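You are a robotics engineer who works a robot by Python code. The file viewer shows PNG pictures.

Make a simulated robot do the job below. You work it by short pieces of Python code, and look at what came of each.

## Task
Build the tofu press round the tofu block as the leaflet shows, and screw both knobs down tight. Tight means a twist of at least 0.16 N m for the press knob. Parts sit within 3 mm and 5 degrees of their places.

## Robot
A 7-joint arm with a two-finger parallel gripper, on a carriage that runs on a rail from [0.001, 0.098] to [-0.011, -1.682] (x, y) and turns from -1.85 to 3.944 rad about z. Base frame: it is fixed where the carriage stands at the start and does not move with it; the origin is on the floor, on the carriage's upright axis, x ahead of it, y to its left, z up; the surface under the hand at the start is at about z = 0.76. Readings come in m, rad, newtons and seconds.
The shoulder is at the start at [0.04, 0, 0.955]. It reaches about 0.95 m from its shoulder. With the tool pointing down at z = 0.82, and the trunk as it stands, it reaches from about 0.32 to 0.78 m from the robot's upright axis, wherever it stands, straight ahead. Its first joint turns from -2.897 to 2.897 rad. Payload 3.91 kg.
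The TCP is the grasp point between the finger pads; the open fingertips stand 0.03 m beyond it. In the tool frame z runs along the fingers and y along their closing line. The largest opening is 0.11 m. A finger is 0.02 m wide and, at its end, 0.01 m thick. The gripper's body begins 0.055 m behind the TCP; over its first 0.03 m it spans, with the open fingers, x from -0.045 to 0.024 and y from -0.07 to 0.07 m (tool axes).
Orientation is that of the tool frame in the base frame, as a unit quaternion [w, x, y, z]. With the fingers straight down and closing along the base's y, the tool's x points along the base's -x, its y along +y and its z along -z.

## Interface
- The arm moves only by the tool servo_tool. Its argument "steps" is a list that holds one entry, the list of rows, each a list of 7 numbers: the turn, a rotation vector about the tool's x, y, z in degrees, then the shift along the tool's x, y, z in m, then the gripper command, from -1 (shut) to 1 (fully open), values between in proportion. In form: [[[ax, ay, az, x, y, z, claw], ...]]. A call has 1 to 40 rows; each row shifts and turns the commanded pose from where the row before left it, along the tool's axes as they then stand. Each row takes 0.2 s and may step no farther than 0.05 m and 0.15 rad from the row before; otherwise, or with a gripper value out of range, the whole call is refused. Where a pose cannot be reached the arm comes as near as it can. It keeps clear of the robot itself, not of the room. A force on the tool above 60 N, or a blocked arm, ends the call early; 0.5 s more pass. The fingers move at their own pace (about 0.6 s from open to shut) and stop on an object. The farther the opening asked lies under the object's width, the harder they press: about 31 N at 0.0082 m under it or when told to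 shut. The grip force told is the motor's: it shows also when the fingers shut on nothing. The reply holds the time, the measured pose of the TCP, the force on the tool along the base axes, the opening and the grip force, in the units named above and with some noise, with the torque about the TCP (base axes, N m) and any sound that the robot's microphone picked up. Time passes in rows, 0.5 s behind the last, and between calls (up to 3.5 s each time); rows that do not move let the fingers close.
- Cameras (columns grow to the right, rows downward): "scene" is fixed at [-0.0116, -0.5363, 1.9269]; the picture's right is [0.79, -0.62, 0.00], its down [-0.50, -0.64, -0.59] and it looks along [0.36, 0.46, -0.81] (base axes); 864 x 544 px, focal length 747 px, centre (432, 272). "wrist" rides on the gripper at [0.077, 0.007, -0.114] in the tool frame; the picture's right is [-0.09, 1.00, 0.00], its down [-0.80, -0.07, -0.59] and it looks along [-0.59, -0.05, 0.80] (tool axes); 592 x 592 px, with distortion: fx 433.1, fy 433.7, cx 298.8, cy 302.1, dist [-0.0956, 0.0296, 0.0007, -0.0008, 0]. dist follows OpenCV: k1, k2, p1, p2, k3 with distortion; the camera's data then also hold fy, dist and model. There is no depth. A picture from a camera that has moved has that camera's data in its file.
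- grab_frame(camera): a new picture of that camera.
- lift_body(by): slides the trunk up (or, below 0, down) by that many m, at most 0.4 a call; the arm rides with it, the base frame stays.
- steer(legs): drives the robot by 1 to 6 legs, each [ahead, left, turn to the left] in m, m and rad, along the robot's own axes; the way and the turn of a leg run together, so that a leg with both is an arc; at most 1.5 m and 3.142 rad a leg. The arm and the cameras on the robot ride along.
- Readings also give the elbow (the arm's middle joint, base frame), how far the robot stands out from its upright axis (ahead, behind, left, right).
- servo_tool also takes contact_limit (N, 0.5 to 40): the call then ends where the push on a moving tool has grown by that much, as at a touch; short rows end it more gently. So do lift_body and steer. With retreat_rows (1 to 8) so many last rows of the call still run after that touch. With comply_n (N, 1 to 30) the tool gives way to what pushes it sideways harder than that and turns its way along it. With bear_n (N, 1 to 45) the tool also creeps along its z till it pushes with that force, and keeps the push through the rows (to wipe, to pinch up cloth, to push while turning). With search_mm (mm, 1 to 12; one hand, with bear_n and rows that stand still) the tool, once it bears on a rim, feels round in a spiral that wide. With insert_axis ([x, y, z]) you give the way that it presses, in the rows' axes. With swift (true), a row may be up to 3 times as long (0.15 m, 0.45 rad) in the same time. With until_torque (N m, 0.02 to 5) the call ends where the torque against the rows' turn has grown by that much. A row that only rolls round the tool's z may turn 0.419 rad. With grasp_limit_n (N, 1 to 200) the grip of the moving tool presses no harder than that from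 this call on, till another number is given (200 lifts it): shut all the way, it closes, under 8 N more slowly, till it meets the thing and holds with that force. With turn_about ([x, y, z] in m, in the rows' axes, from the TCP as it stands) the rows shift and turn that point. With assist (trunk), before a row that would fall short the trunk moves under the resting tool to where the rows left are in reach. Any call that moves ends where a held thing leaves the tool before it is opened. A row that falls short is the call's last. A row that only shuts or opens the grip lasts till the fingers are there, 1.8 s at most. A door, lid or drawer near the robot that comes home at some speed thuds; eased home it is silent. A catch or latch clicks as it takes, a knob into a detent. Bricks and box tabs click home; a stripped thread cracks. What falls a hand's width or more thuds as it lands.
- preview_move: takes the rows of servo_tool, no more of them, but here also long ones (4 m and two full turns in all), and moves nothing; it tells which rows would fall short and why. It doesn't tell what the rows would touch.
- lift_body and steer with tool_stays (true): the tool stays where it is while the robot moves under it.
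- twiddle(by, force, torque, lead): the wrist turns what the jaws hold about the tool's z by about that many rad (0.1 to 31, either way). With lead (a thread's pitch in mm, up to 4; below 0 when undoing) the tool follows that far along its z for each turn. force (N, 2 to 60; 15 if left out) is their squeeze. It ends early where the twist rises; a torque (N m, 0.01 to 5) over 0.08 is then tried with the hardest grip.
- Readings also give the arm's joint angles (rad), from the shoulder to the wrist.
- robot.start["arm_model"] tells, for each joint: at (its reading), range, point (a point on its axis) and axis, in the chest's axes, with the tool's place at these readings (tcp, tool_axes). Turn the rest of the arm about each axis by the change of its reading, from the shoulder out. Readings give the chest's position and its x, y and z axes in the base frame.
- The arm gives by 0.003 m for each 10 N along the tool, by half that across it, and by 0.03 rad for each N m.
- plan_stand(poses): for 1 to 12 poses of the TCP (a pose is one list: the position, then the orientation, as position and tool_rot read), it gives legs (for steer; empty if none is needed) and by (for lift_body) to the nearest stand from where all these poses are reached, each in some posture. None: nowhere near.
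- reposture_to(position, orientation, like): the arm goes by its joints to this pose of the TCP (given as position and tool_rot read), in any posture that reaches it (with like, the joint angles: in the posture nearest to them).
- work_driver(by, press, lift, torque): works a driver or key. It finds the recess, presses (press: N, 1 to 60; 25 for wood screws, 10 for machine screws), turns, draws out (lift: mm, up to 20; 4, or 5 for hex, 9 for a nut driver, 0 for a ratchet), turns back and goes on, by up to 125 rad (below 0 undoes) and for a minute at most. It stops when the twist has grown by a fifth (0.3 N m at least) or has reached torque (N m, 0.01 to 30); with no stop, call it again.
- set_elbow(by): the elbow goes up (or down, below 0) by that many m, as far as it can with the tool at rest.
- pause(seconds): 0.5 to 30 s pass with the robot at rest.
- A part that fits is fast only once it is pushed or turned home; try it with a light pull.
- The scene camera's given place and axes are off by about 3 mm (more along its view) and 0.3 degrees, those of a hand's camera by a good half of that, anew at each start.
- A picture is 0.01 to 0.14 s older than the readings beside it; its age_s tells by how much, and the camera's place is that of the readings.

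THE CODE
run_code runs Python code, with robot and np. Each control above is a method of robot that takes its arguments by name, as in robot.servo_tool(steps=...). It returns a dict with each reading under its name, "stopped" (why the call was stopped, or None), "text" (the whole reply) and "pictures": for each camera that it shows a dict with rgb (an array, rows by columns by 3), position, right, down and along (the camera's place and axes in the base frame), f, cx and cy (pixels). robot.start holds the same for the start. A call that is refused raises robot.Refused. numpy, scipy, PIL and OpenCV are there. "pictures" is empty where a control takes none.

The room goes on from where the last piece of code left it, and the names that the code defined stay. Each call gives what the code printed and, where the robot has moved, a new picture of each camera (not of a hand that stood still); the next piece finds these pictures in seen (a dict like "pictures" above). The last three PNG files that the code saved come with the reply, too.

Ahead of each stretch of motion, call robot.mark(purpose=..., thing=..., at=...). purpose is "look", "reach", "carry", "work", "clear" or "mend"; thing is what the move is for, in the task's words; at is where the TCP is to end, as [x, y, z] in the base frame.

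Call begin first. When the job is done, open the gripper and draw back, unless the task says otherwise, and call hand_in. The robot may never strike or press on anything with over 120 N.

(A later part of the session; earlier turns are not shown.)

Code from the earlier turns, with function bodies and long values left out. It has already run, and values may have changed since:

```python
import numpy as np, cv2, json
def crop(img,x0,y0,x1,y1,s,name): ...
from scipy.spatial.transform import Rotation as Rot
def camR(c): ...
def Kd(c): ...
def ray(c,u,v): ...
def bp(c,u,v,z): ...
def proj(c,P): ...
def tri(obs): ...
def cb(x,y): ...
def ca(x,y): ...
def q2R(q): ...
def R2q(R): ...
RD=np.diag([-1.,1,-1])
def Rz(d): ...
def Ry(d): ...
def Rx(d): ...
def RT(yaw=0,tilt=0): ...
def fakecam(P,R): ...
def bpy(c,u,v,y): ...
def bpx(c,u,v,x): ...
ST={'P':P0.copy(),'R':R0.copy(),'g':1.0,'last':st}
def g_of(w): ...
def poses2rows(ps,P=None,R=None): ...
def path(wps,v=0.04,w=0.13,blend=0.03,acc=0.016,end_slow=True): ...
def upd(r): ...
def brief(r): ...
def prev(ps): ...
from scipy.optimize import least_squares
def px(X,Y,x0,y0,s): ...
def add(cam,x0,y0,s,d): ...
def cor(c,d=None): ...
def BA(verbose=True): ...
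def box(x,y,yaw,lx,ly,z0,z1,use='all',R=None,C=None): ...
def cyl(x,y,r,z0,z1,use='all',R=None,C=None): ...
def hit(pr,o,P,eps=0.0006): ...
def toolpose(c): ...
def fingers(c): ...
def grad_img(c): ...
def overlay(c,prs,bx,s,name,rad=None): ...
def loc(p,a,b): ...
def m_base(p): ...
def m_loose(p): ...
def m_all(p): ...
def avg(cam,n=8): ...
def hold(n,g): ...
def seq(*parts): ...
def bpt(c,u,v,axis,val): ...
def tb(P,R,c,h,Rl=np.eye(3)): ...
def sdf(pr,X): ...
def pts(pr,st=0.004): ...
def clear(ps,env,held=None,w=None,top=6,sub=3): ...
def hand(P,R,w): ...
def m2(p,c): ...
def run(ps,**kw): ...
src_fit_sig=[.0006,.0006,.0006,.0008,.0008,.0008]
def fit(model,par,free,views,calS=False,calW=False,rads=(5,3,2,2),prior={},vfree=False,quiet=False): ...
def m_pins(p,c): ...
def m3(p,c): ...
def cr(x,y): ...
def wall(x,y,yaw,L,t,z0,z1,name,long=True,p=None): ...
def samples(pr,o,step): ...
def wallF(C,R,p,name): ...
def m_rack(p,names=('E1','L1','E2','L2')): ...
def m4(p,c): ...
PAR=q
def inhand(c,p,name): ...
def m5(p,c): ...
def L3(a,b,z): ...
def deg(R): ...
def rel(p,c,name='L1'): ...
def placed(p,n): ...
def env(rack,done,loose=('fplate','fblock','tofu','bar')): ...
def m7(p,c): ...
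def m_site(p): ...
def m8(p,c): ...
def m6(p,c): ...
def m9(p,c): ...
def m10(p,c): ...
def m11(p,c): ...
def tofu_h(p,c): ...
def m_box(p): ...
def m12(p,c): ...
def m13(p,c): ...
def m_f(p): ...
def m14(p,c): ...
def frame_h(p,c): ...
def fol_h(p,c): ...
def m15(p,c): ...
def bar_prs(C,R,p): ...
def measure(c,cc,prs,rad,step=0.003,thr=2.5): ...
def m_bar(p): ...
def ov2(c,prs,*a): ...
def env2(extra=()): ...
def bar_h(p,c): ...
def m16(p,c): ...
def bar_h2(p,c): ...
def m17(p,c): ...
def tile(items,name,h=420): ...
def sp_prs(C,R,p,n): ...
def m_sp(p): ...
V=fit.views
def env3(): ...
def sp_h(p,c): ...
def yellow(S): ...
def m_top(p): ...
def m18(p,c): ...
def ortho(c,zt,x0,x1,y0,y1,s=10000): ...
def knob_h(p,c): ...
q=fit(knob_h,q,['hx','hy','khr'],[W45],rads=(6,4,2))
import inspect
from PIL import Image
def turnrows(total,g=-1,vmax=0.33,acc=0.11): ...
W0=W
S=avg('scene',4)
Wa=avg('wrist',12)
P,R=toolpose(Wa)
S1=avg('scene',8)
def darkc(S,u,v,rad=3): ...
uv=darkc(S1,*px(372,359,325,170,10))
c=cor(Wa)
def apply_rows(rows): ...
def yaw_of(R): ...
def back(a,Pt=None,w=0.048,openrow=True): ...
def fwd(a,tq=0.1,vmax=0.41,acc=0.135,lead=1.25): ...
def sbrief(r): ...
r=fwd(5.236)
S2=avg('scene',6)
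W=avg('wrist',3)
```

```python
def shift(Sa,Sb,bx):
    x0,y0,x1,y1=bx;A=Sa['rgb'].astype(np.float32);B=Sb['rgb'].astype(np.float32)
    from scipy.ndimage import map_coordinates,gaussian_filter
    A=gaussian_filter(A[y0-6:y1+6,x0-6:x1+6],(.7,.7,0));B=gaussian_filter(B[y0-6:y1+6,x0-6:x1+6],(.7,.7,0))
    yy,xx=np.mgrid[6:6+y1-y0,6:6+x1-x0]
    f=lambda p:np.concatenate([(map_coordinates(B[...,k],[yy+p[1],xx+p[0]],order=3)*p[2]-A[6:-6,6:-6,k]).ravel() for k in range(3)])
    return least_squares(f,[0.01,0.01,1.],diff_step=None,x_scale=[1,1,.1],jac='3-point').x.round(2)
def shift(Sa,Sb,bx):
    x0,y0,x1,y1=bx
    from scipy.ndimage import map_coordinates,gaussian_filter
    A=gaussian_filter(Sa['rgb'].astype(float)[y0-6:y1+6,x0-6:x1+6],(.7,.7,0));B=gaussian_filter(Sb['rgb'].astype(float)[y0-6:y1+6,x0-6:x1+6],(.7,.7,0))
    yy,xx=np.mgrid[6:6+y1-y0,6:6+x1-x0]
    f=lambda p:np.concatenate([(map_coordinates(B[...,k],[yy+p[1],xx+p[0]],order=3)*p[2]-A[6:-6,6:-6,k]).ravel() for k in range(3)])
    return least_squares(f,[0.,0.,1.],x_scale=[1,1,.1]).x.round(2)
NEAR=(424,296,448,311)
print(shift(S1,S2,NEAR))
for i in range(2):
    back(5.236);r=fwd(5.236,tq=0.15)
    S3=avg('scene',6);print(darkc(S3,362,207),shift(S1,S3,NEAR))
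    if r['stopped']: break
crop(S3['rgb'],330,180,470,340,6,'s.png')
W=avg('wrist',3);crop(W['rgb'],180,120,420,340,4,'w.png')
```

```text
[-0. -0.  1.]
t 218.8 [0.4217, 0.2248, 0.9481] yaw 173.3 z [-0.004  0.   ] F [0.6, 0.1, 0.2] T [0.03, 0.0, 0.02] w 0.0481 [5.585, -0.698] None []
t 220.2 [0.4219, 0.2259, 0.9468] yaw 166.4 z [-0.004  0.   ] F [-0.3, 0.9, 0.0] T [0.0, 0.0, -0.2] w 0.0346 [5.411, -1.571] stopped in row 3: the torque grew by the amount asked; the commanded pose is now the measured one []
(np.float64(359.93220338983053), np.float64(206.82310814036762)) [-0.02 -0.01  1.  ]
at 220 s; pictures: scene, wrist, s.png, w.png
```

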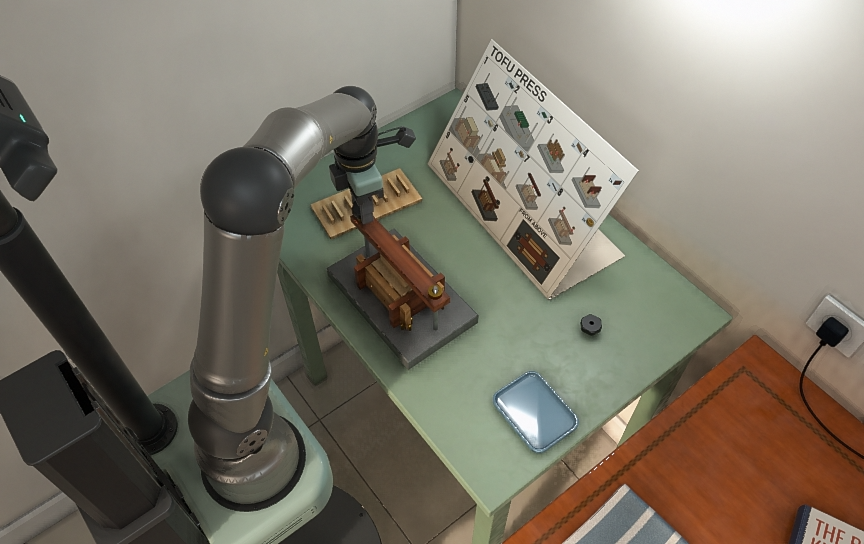

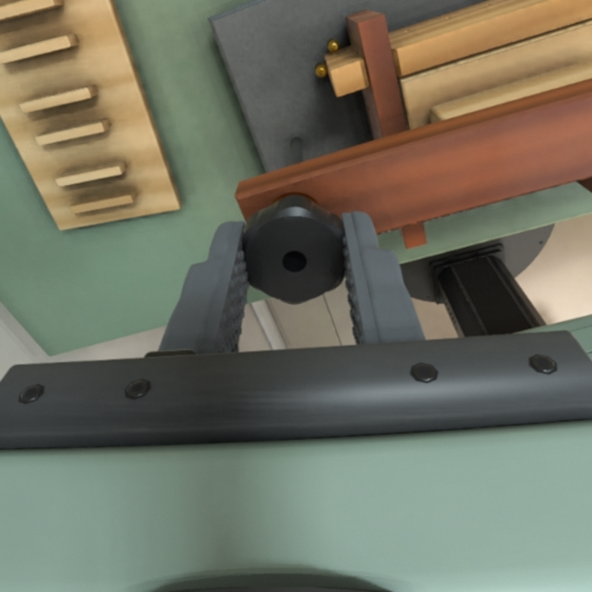

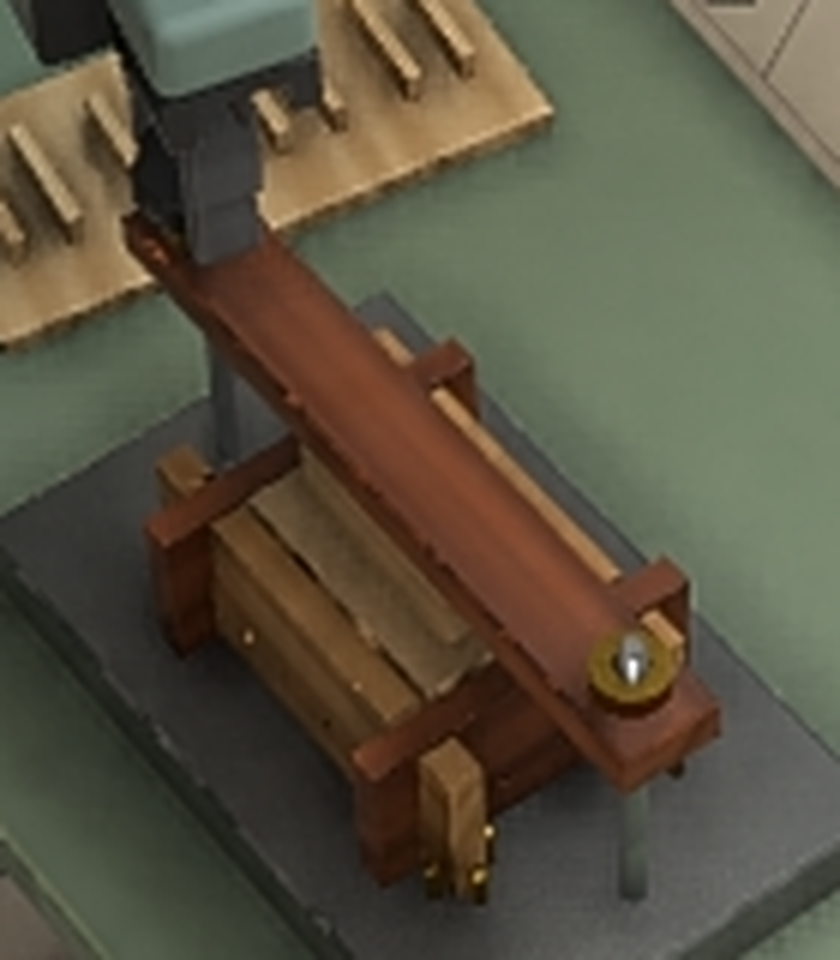

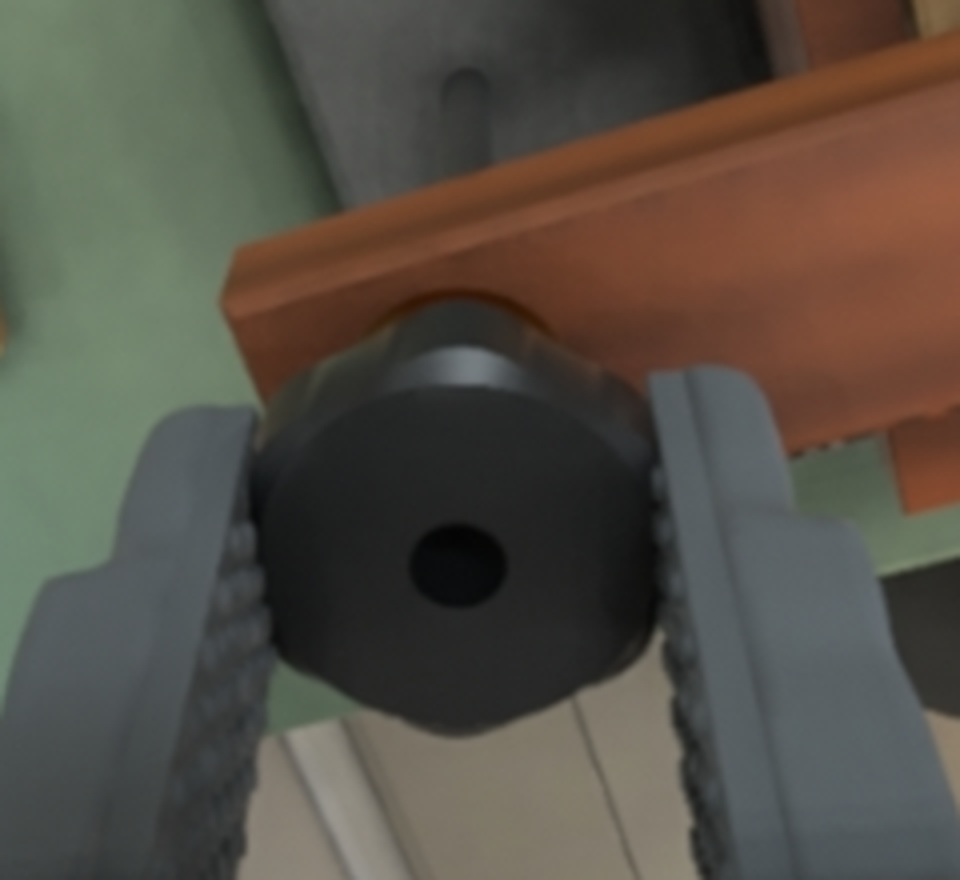

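```python
print(r['text'])
g=robot.grab_frame(camera='wrist');print([k for k in g if k!='pictures']);print(g['text'])
r2=robot.pause(seconds=0.5);print(r2['text'])
```

```text
clock: 220.2
position: [0.4219, 0.2259, 0.9468]
tool_rot: [0.0, 0.993, -0.118, -0.002]
contact_force: [-0.3, 0.9, 0.0]
ft_torque: [0.0, 0.0, -0.2]
gripper_width: 0.0346
grasp_force: 29.3
joint angles: [-0.059, 0.257, 0.546, 1.925, -0.154, 1.002, -2.232]
elbow: [0.1668, 0.0256, 1.3161]
joints allow a turn about the tool's z of: [5.411, -1.571]
trunk travel left (down, up): [-0.401, 0.189]
robot x, y, heading: [-0.0015, -0.0017, 0.001]
stands out: [0.523, 0.209, 0.309, 1.893]
chest position: [-0.0006, 0.0013, 0.9546]
chest axes: [[1.0, 0.0, 0.0001], [0.0, 1.0, 0.0], [-0.0001, 0.0, 1.0]]
stopped in row 3: the torque grew by the amount asked; the commanded pose is now the measured one
['stopped', 'text', 'taken']
taken
clock: 220.7
position: [0.4219, 0.2259, 0.9468]
tool_rot: [0.0, 0.993, -0.117, -0.002]
contact_force: [-0.7, 0.8, 0.3]
mean force: [-0.62, 0.84, -0.05]
ft_torque: [-0.02, 0.0, -0.19]
gripper_width: 0.0346
grasp_force: 29.4
joint angles: [-0.059, 0.257, 0.546, 1.925, -0.154, 1.002, -2.234]
elbow: [0.1668, 0.0256, 1.3161]
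trunk travel left (down, up): [-0.401, 0.189]
robot x, y, heading: [-0.0015, -0.0017, 0.001]
stands out: [0.523, 0.209, 0.309, 1.893]
chest position: [-0.0006, 0.0012, 0.9546]
chest axes: [[1.0, 0.0, 0.0001], [0.0, 1.0, 0.0], [-0.0001, 0.0, 1.0]]
at 221 s; pictures: scene, wrist
```

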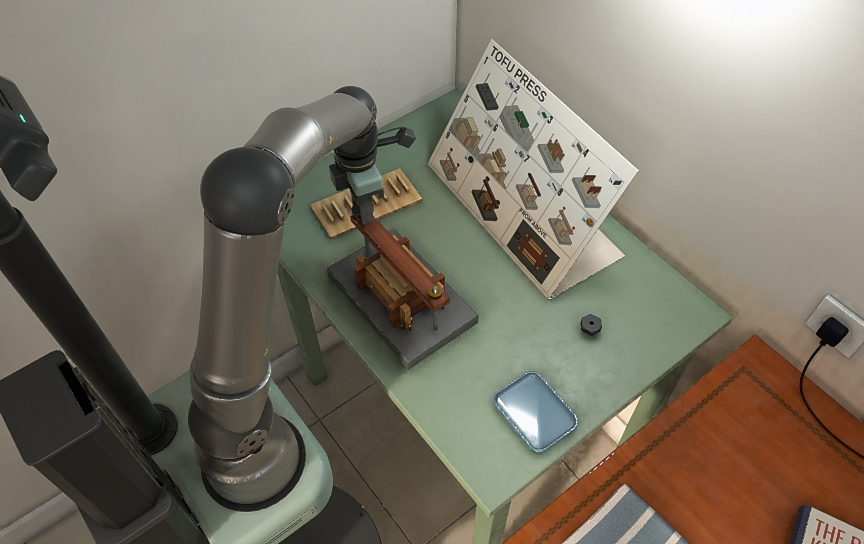

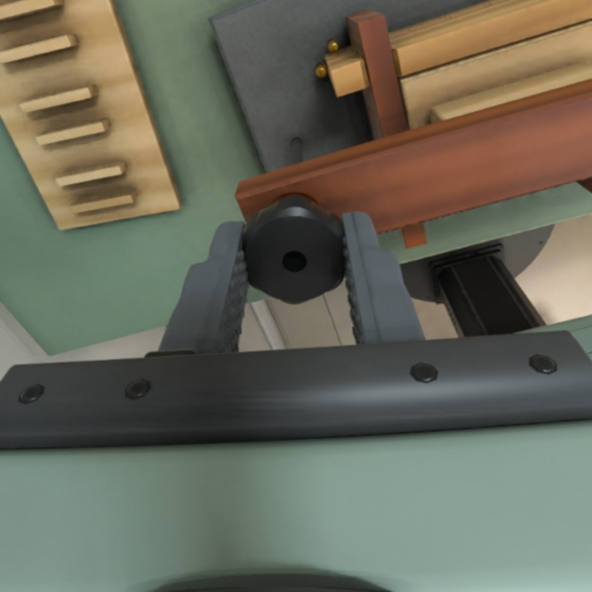

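```python
Wn=avg('wrist',6);Sn=avg('scene',8)
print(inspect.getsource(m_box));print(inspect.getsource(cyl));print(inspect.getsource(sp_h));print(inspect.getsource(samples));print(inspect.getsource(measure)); print(src_fit_sig)
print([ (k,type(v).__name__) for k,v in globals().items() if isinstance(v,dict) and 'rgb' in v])
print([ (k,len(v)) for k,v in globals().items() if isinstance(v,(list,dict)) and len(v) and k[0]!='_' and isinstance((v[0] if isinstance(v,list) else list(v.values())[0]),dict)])
```

```text
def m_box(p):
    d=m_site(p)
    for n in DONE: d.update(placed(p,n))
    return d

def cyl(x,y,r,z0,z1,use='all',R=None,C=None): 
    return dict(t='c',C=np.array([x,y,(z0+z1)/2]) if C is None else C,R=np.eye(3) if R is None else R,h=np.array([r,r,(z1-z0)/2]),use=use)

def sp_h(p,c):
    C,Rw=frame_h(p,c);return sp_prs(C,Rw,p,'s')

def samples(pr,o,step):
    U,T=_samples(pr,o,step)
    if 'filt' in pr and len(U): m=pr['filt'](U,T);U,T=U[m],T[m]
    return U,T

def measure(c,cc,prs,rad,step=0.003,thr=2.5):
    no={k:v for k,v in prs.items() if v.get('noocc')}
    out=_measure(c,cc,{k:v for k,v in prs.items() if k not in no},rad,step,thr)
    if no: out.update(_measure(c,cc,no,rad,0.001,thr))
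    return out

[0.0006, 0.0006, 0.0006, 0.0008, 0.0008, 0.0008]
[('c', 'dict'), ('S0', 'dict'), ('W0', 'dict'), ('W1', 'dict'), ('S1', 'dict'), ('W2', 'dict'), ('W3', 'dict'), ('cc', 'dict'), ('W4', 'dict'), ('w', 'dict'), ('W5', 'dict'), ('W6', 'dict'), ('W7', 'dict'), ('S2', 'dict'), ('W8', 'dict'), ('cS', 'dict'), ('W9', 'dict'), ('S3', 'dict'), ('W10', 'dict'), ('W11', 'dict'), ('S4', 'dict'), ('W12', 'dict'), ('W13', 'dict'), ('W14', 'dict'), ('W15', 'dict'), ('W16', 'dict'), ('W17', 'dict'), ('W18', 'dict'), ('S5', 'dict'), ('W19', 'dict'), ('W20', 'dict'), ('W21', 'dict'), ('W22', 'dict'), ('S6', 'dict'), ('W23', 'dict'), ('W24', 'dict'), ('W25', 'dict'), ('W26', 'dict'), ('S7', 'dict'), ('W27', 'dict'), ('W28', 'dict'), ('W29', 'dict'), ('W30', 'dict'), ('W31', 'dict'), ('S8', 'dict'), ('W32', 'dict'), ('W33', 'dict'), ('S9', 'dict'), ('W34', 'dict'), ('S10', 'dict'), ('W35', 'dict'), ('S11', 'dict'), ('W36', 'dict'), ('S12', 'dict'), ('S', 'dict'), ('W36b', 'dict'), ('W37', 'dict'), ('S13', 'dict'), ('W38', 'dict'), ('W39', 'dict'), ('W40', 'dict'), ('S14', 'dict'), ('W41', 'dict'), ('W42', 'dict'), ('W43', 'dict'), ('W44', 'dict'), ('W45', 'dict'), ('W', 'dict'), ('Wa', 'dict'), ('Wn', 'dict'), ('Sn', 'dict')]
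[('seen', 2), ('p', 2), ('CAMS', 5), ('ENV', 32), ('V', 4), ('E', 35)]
at 221 s; pictures: none, as the robot has not moved
```

```python
def m_fin(p,c):
    d=m_top(p)
    R=Rz(p['b_yaw']+p['bd_yaw'])@Rx(p['bt_a']);C=np.array([*loc(p,p['bdx'],p['bdy']),p['zb']+p['btop']])
    d['bar']=dict(t='b',C=C-R[:,2]*.0086,R=R,h=np.array([.0333,p['rly'],.014])/2,use='top')
    for s in(-1,1):
        d.pop('ch%d'%s)
    d.pop('tip1')
    x,y=loc(p,0,p['rody']);zk=p['zk']+c.get('dzk',0)
    d['kn']=cyl(x,y,.0205,zk-.013,zk-.0002,'none')
    d['kh']=dict(cyl(x,y,.0041,zk-1e-4,zk,'top'),ghost=1,noocc=1)
    x,y=loc(p,p['w1x'],-p['rody']+p['w1y']);z=(C-R[:,1]*p['rody'])[2]
    d['w1']=cyl(x,y,.0118,z,z+p['sh'],'all')
    return d
W0['dzk']=0.0049;Wa['dzk']=0.00106;S1['dzk']=0.00106;Wn['dzk']=0;S2['dzk']=0;W['dzk']=0
p=dict(PAR,bt_a=0,zk=0.9305,w1x=0,w1y=0)
pf=fit(m_fin,p,['btop','bt_a','bdx','bdy','bd_yaw','zk','w1x','w1y','sh','rodh'],[W0,Wa,Wn,S1,S2],vfree=True,rads=(3,2,2))
V=fit.views
overlay(V[2],m_fin(pf,V[2]),(150,0,592,330),2.5,'a.png');overlay(V[3],m_fin(pf,V[3]),(330,180,470,340),7,'b.png');overlay(V[1],m_fin(pf,V[1]),(150,0,592,330),2.5,'c.png')
print(pf['zb']+pf['btop'],pf['zb']+pf['rodh'])
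```

```text
Traceback (most recent call last):
  File "code99", line 16, in <module>
    pf=fit(m_fin,p,['btop','bt_a','bdx','bdy','bd_yaw','zk','w1x','w1y','sh','rodh'],[W0,Wa,Wn,S1,S2],vfree=True,rads=(3,2,2))
  File "code25", line 7, in fit
    x=np.r_[[par[k] for k in free],CAL['S'],CAL['W'],np.zeros(6*nv if vfree else 0)];nf=len(free);x00=x.copy()
             ~~~^^^
KeyError: 'btop'
at 221 s; pictures: none, as the robot has not moved
```

```python
p=dict(PAR);p.update({k:v for k,v in q.items() if k not in p});p.update(bt_a=0,zk=0.9305,w1x=0,w1y=0)
pf=fit(m_fin,p,['btop','bt_a','bdx','bdy','bd_yaw','zk','w1x','w1y','sh','rodh'],[W0,Wa,Wn,S1,S2],vfree=True,rads=(3,2,2))
V=fit.views
overlay(V[2],m_fin(pf,V[2]),(150,0,592,330),2.5,'a.png');overlay(V[3],m_fin(pf,V[3]),(330,180,470,340),7,'b.png');overlay(V[1],m_fin(pf,V[1]),(150,0,592,330),2.5,'c.png')
print(pf['zb']+pf['btop'],pf['zb']+pf['rodh'])
```

```text
fit {0: (301, 0.77), 1: (432, 0.51), 2: (326, 0.93), 3: (720, 0.31), 4: (719, 0.3)}
btop=0.1106(0.0002), bt_a=0.5875(0.1544), bdx=0.0004(0.0001), bdy=0.0002(0.0002), bd_yaw=0.3932(0.0575), zk=0.9299(0.0002), w1x=0.0008(0.0003), w1y=0.0008(0.0004), sh=0.0084(0.0007), rodh=0.1293(0.0007)
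[[ 0.7 -0.4 -1.9 -0.2 -0.2 -0.1]
 [-1.1 -0.6  0.5  0.8 -0.4  0.4]
 [-0.3 -1.  -0.4 -0.6  1.3 -0.2]
 [ 0.   0.   0.   0.   0.   0. ]
 [ 0.   0.   0.   0.   0.   0. ]]
0.8994044804327358 0.9181171726959148
at 221 s; pictures: a.png, b.png, c.png
```

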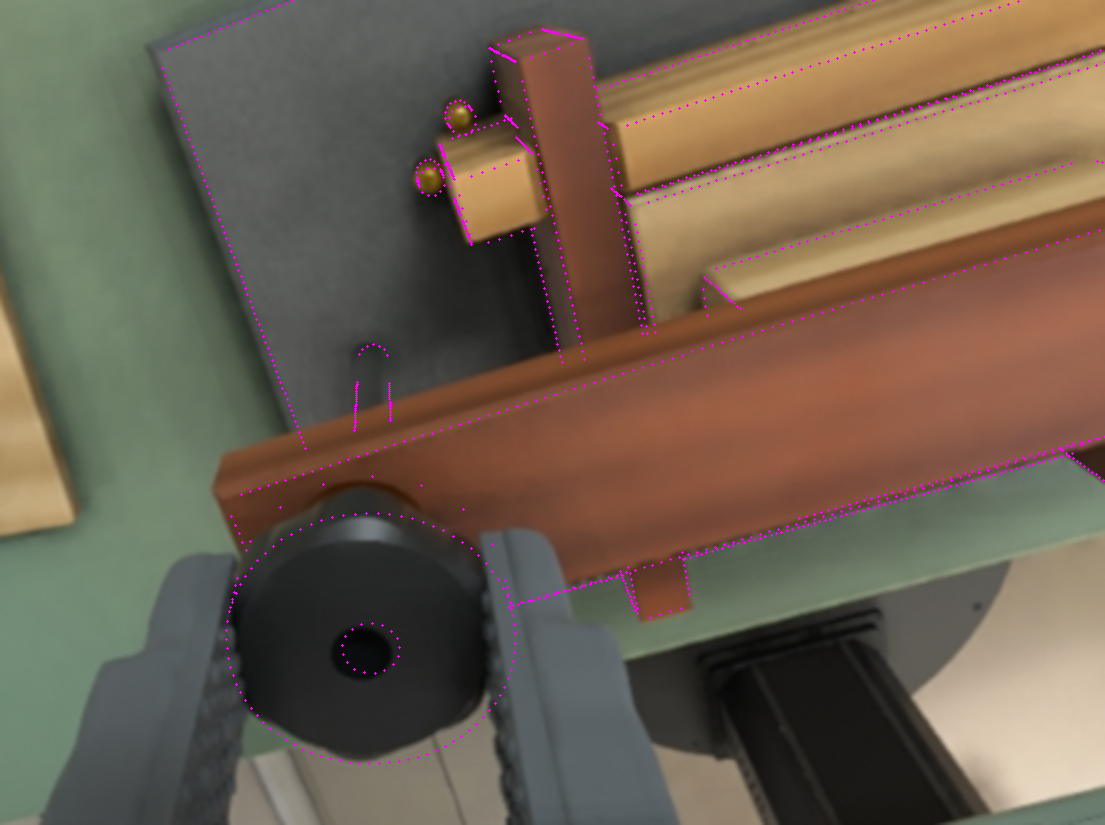

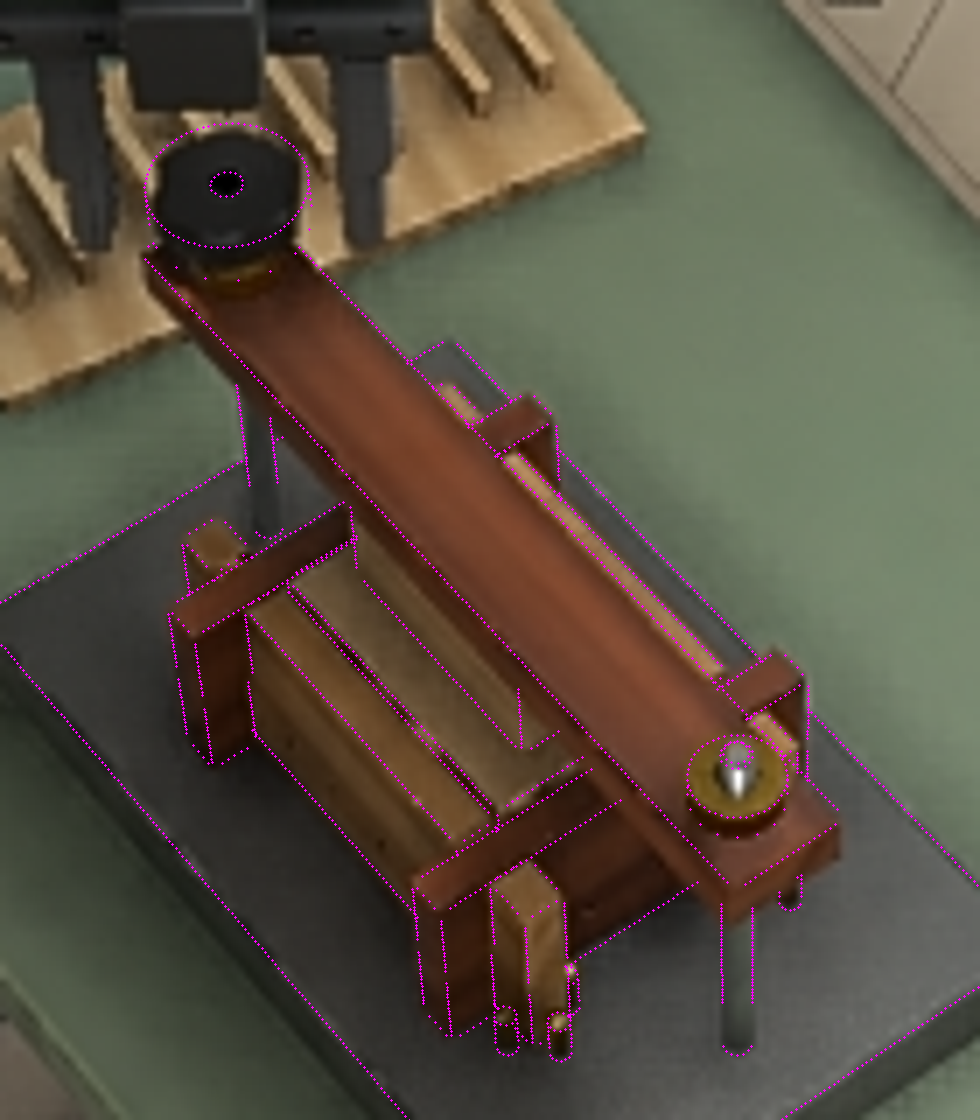

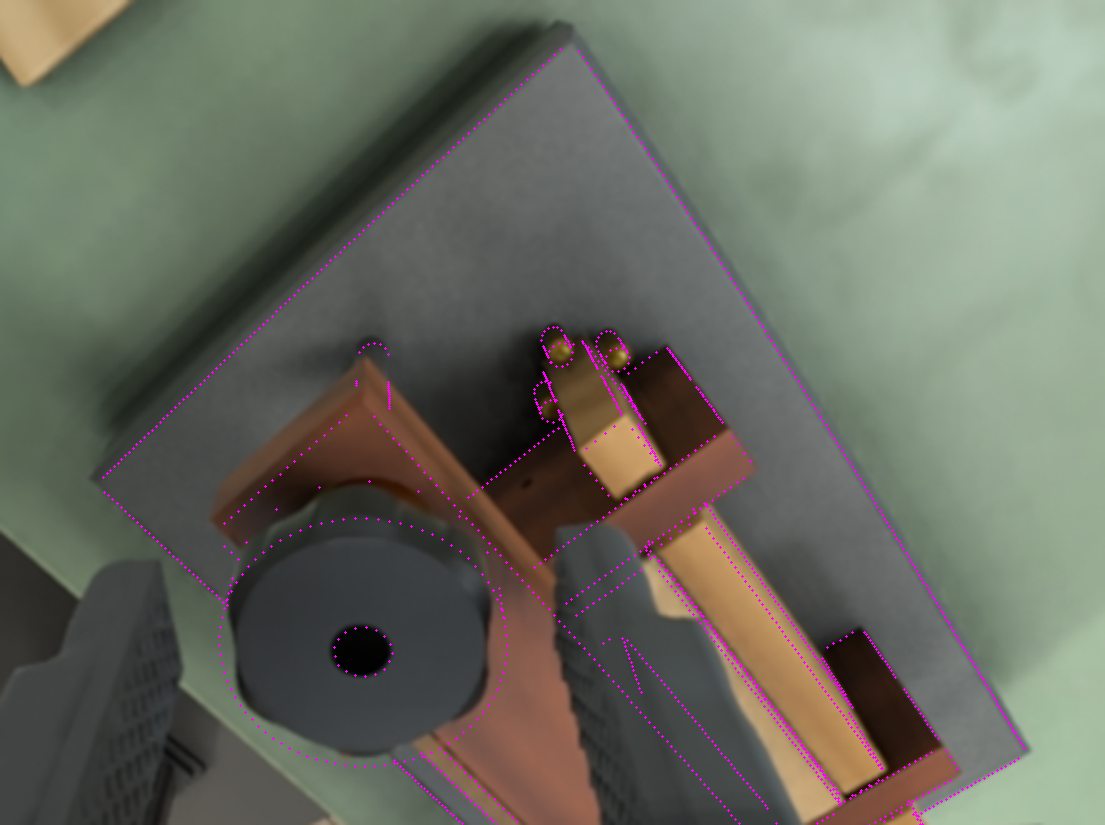

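```python
ST['R']=ST['Rm'].copy()
def nudge(d,dz=0):
    rows=[[0,0,float(d),0,0,dz,-1]];P,R=apply_rows(rows);r=robot.servo_tool(steps=[rows]);upd(r);ST['P'],ST['R']=P,R;sbrief(r);return r
for d in (4,2.5,2,2,2,2):
    r=nudge(d)
    if r['ft_torque'][2]>0.24: break
W=avg('wrist',3);crop(W['rgb'],180,120,420,340,4,'w.png')
```

```text
t 221.2 [0.4219, 0.2259, 0.9468] yaw 163.3 z [-0.002  0.   ] F [0.9, -1.3, 0.5] T [0.0, 0.0, 0.24] w 0.0346 [5.411, -0.873] None []
t 221.6 [0.4219, 0.2259, 0.9468] yaw 161.0 z [-0.004  0.003] F [-0.5, -0.5, -0.3] T [0.01, 0.0, 0.25] w 0.0346 [5.411, -1.745] None []
at 222 s; pictures: scene, wrist, w.png
```

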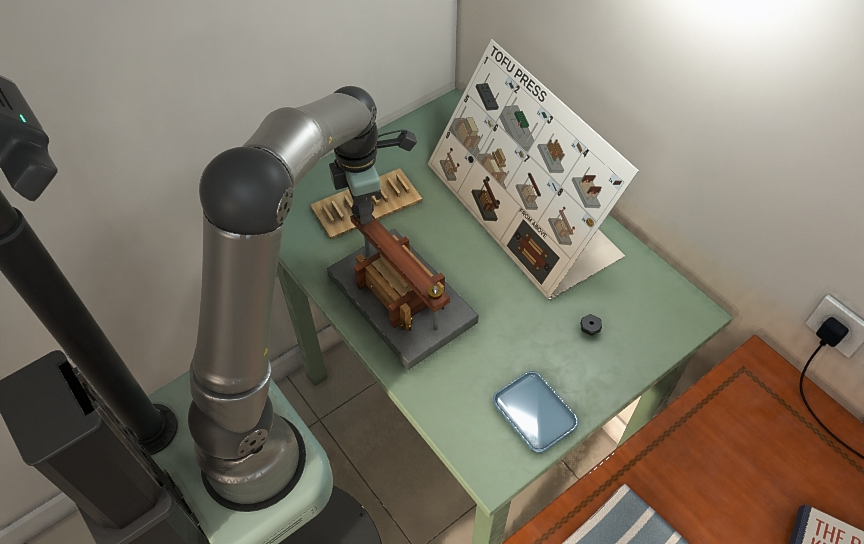

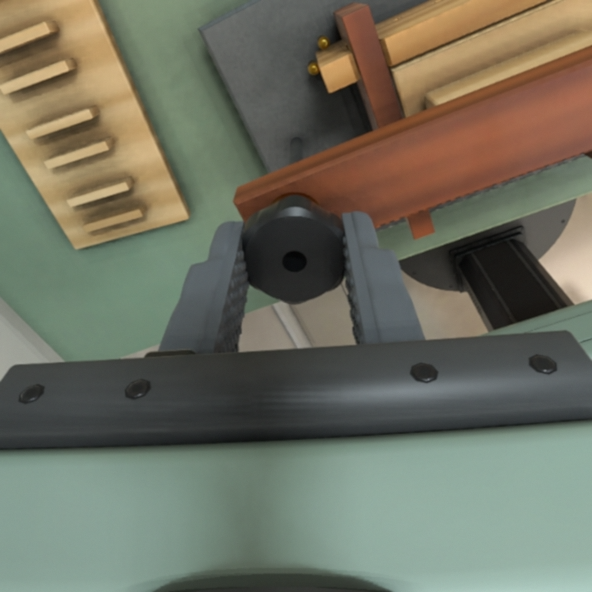

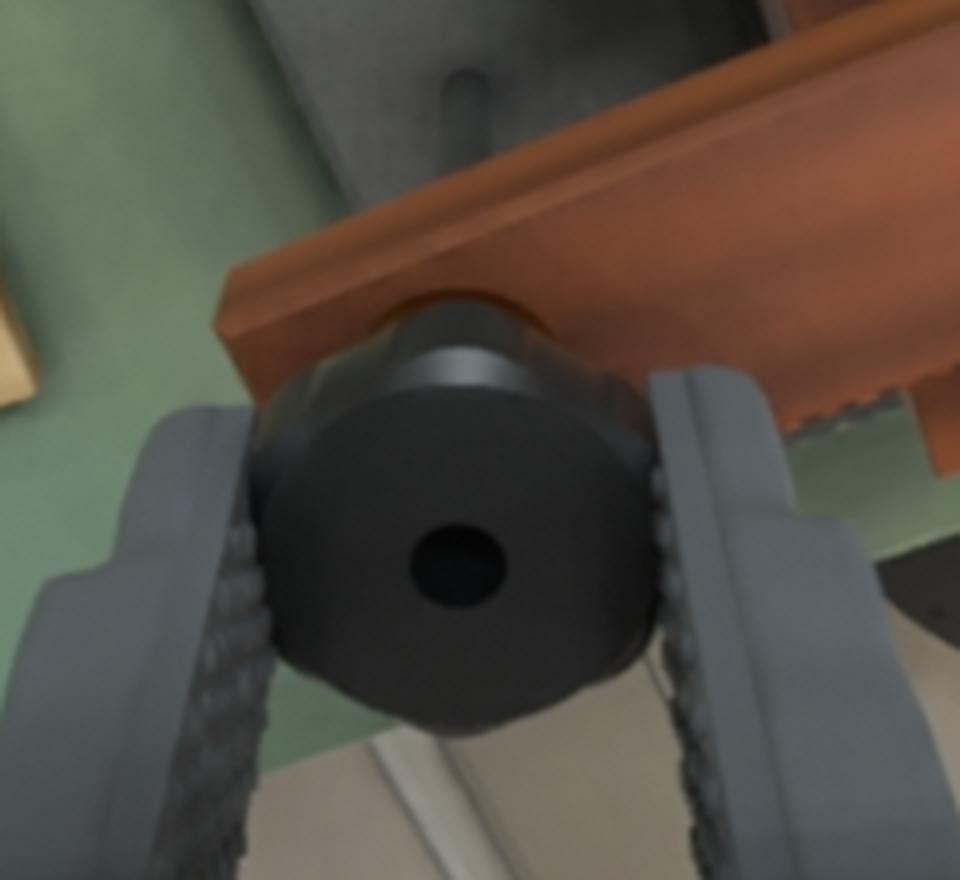

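```python
for d in (2.5,2.5):
    r=nudge(d)
    if r['ft_torque'][2]>0.32: break
W=avg('wrist',3);crop(W['rgb'],180,120,420,340,4,'w.png')
S4=avg('scene',6);print(shift(S1,S4,NEAR))
```

```text
t 222.1 [0.4219, 0.2259, 0.9468] yaw 158.3 z [-0.002  0.002] F [-0.1, -1.4, 0.2] T [-0.02, 0.01, 0.29] w 0.0346 [5.236, -1.745] None []
t 222.6 [0.4219, 0.2259, 0.9468] yaw 155.8 z [-0.002  0.002] F [0.0, 0.6, 0.4] T [0.02, -0.03, 0.3] w 0.0346 [5.236, -1.745] None []
[-0.   -0.01  1.  ]
at 223 s; pictures: scene, wrist, w.png
```

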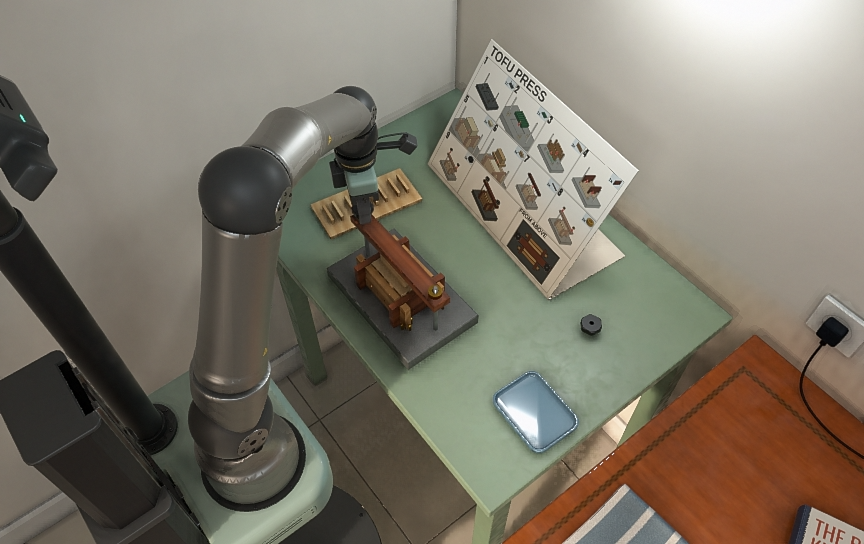

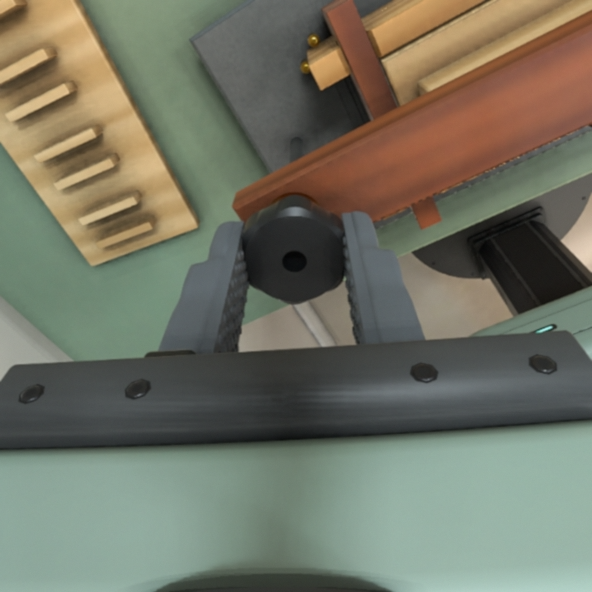

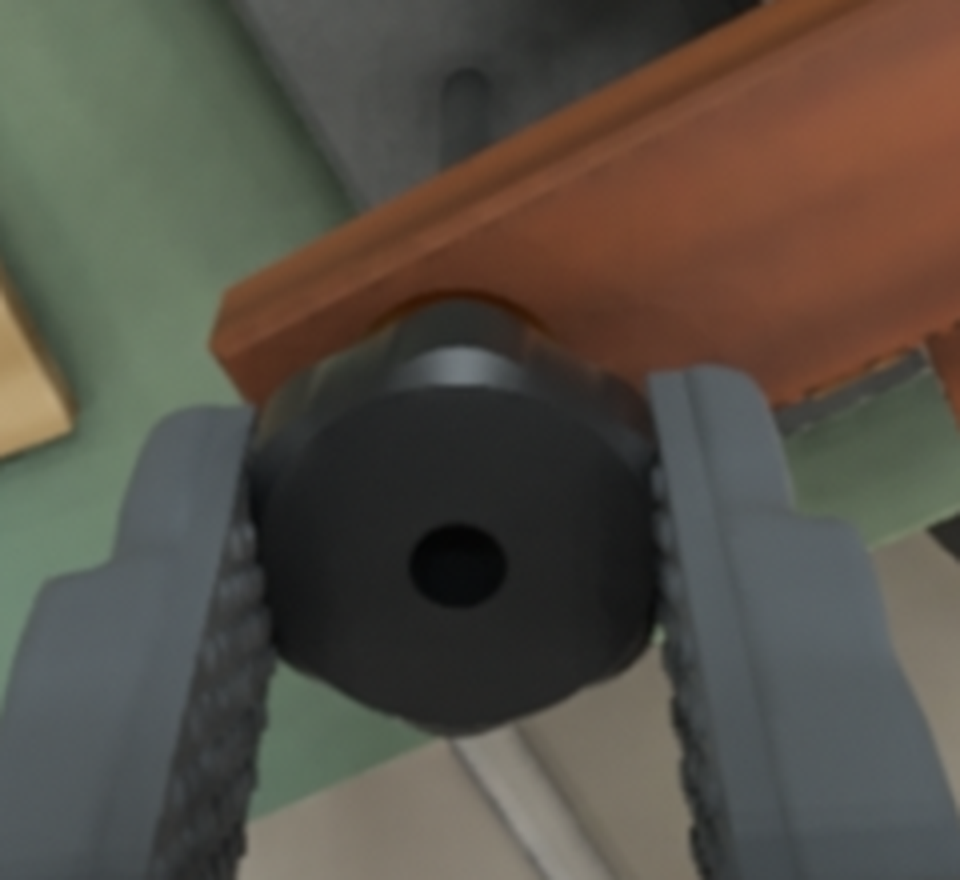

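```python
ST['P']=np.array([0.4211,0.2243,0.9470])
print(ST['R'].round(3),list(env3().keys()))
for k,v in env3().items():
    if 'lea' in k.lower() or 'card' in k.lower(): print(k,v)
print('knob 2 in scene',darkc(S4,591,324),proj(cor(S4),[[0.6518,-0.1465,0.7785]]))
Kh=np.array([0.6518,-0.1465,0.8185]);g54=g_of(0.054)
ps=seq(lambda:hold(1,g54),lambda:path([(ST['P']+[0,0,0.05],RT(155),g54,0.03),((0.52,0.03,1.0),RT(135),g54),((0.635,-0.14,0.90),RT(109.3),g54),(Kh,RT(109.3),g54,0.035)],v=0.045,blend=0.05))
E=env3();E['k1']=box(.4208,.223,0,.04,.04,.912,.931);E['k2']=box(.6518,-.1465,109.3,.04,.037,.76,.779)
clear(ps,E);prev(ps);print(np.array([p[0] for p in ps]).round(3))
```

```text
[[ 0.906 -0.423 -0.004]
 [-0.423 -0.906  0.   ]
 [-0.004  0.001 -1.   ]] ['plate', 'rod-1', 'pin-1-10', 'pin-1-11', 'pin-1-12', 'pin-110', 'pin-111', 'pin-112', 'rod1', 'pin1-10', 'pin1-11', 'pin1-12', 'pin110', 'pin111', 'pin112', 'grid', 'L1m', 'L1e-1', 'L1e1', 'L1b', 'L2m', 'L2e-1', 'L2e1', 'L2b', 'E1t', 'E1m', 'E1e-1', 'E1e1', 'E2t', 'E2m', 'E2e-1', 'E2e1', 'fblock', 'bar', 'dish']
knob 2 in scene (np.float64(591.1981613891726), np.float64(322.5191521961185)) [[591.3798 322.9295]]
n 17 clear: [(('tip1', 'k1'), np.float64(-5.1), 0), (('tip-1', 'k1'), np.float64(-5.1), 0), (('tip1', 'rod1'), np.float64(4.4), 0), (('tip-1', 'rod1'), np.float64(7.3), 0), (('tip-1', 'k2'), np.float64(12.7), 16), (('tip1', 'k2'), np.float64(12.7), 16)]
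17 every row is in reach
[[ 0.421  0.224  0.947]
 [ 0.421  0.224  0.959]
 [ 0.422  0.223  0.984]
 [ 0.43   0.206  0.997]
 [ 0.45   0.167  0.998]
 [ 0.47   0.127  0.998]
 [ 0.491  0.088  0.999]
 [ 0.511  0.049  0.998]
 [ 0.532  0.013  0.988]
 [ 0.555 -0.021  0.97 ]
 [ 0.577 -0.054  0.951]
 [ 0.599 -0.087  0.931]
 [ 0.621 -0.12   0.911]
 [ 0.636 -0.138  0.886]
 [ 0.644 -0.144  0.855]
 [ 0.65  -0.146  0.829]
 [ 0.652 -0.146  0.818]]
at 223 s; pictures: scene, wrist
```

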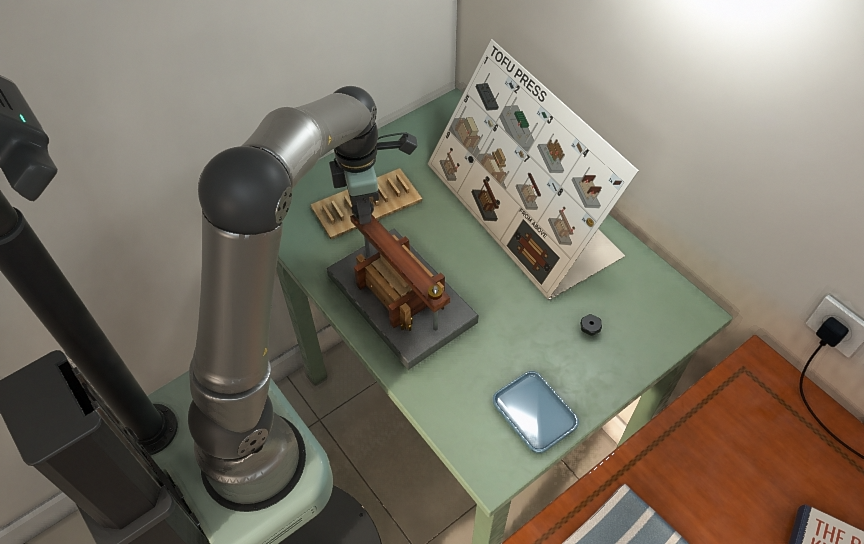

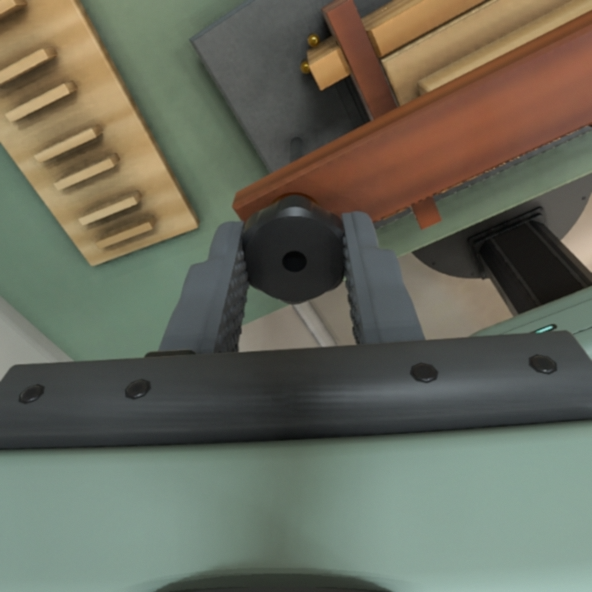

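```python
c=cor(S4);A=bp(c,549,298,0.76);B=bp(c,428,163,0.76);u=(B-A)/np.linalg.norm(B-A)
o=np.array(c['position'])
def onplane(uv,P0): r_=ray(c,*uv);return o+r_*((P0-o)@u)/(r_@u)
C=onplane((637,171),A);D=onplane((491,39),B);print(A,B,C,D,bp(c,624,257,0.76))
v=(C+D-A-B)/2;n=np.cross(u,v/np.linalg.norm(v))
E['leaf']=dict(t='b',C=(A+B+C+D)/4,R=np.c_[u,v/np.linalg.norm(v),n],h=np.array([np.linalg.norm(B-A)/2,np.linalg.norm(v)/2,0.003]),use='all')
LEAF=E['leaf']
clear(ps,{'leaf':LEAF})
print(min(sdf(LEAF,h['C'][None])[0]-np.linalg.norm(h['h']) for P_,R_,g_ in ps for h in hand(P_,R_,0.054).values()))
```

```text
[ 0.6395 -0.052   0.76  ] [0.6765 0.3644 0.76  ] [ 0.7838 -0.0648  1.0189] [0.824  0.3513 1.0171] [ 0.8205 -0.0724  0.76  ]
n 17 clear: [(('body2', 'leaf'), np.float64(18.6), 16), (('body', 'leaf'), np.float64(22.7), 15)]
0.01521864619493403
at 223 s; pictures: none, as the robot has not moved
```

```python
robot.mark(purpose='clear',thing='first knob',at=[0.421,0.224,0.997])
r=run(hold(1,g54))
ps=path([(ST['P']+[0,0,0.05],RT(155),g54,0.03),((0.52,0.03,1.0),RT(135),g54),((0.63,-0.145,0.90),RT(109.3),g54),(Kh,RT(109.3),g54,0.035)],v=0.045,blend=0.05)
robot.mark(purpose='reach',thing='second knob',at=[0.6518,-0.1465,0.7945])
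r=run(ps)
Wk=avg('wrist',5);Sk=avg('scene',8);print(toolpose(Wk)[0],deg(toolpose(Wk)[1]))
Image.fromarray(np.clip((ortho(Wk,0.0175+0.024,-0.035,0.035,-0.04,0.04)/255.)**.6*300,0,255).astype(np.uint8)).save('a.png')
crop(Sk['rgb'],330,180,470,340,7,'s.png')
```

```text
t 223.1 pos [0.422, 0.2259, 0.9467] rot [  0.48  -0.32 155.18] F [0.1, -0.5, 0.0] T [0.01, -0.04, -0.01] w 0.0544 gf 0.0 stop None
    mean force: [0.37, -0.15, -0.25]
    joint angles: [-0.084, 0.251, 0.515, 1.927, -0.143, 1.0, -2.046]
    joints allow a turn about the tool's z of: [5.236, -1.745]
t 226.8 pos [0.6558, -0.1436, 0.819] rot [ -0.13   0.   110.11] F [-0.4, -0.1, 0.4] T [-0.03, -0.03, -0.01] w 0.0544 gf 0.2 stop None
    joint angles: [0.316, 0.84, 0.148, 1.297, -0.131, 1.014, -2.066]
    joints allow a turn about the tool's z of: [5.76, -1.396]
[ 0.6547 -0.1432  0.8194] [ -0.12   0.05 109.91]
at 227 s; pictures: scene, wrist, a.png, s.png
```

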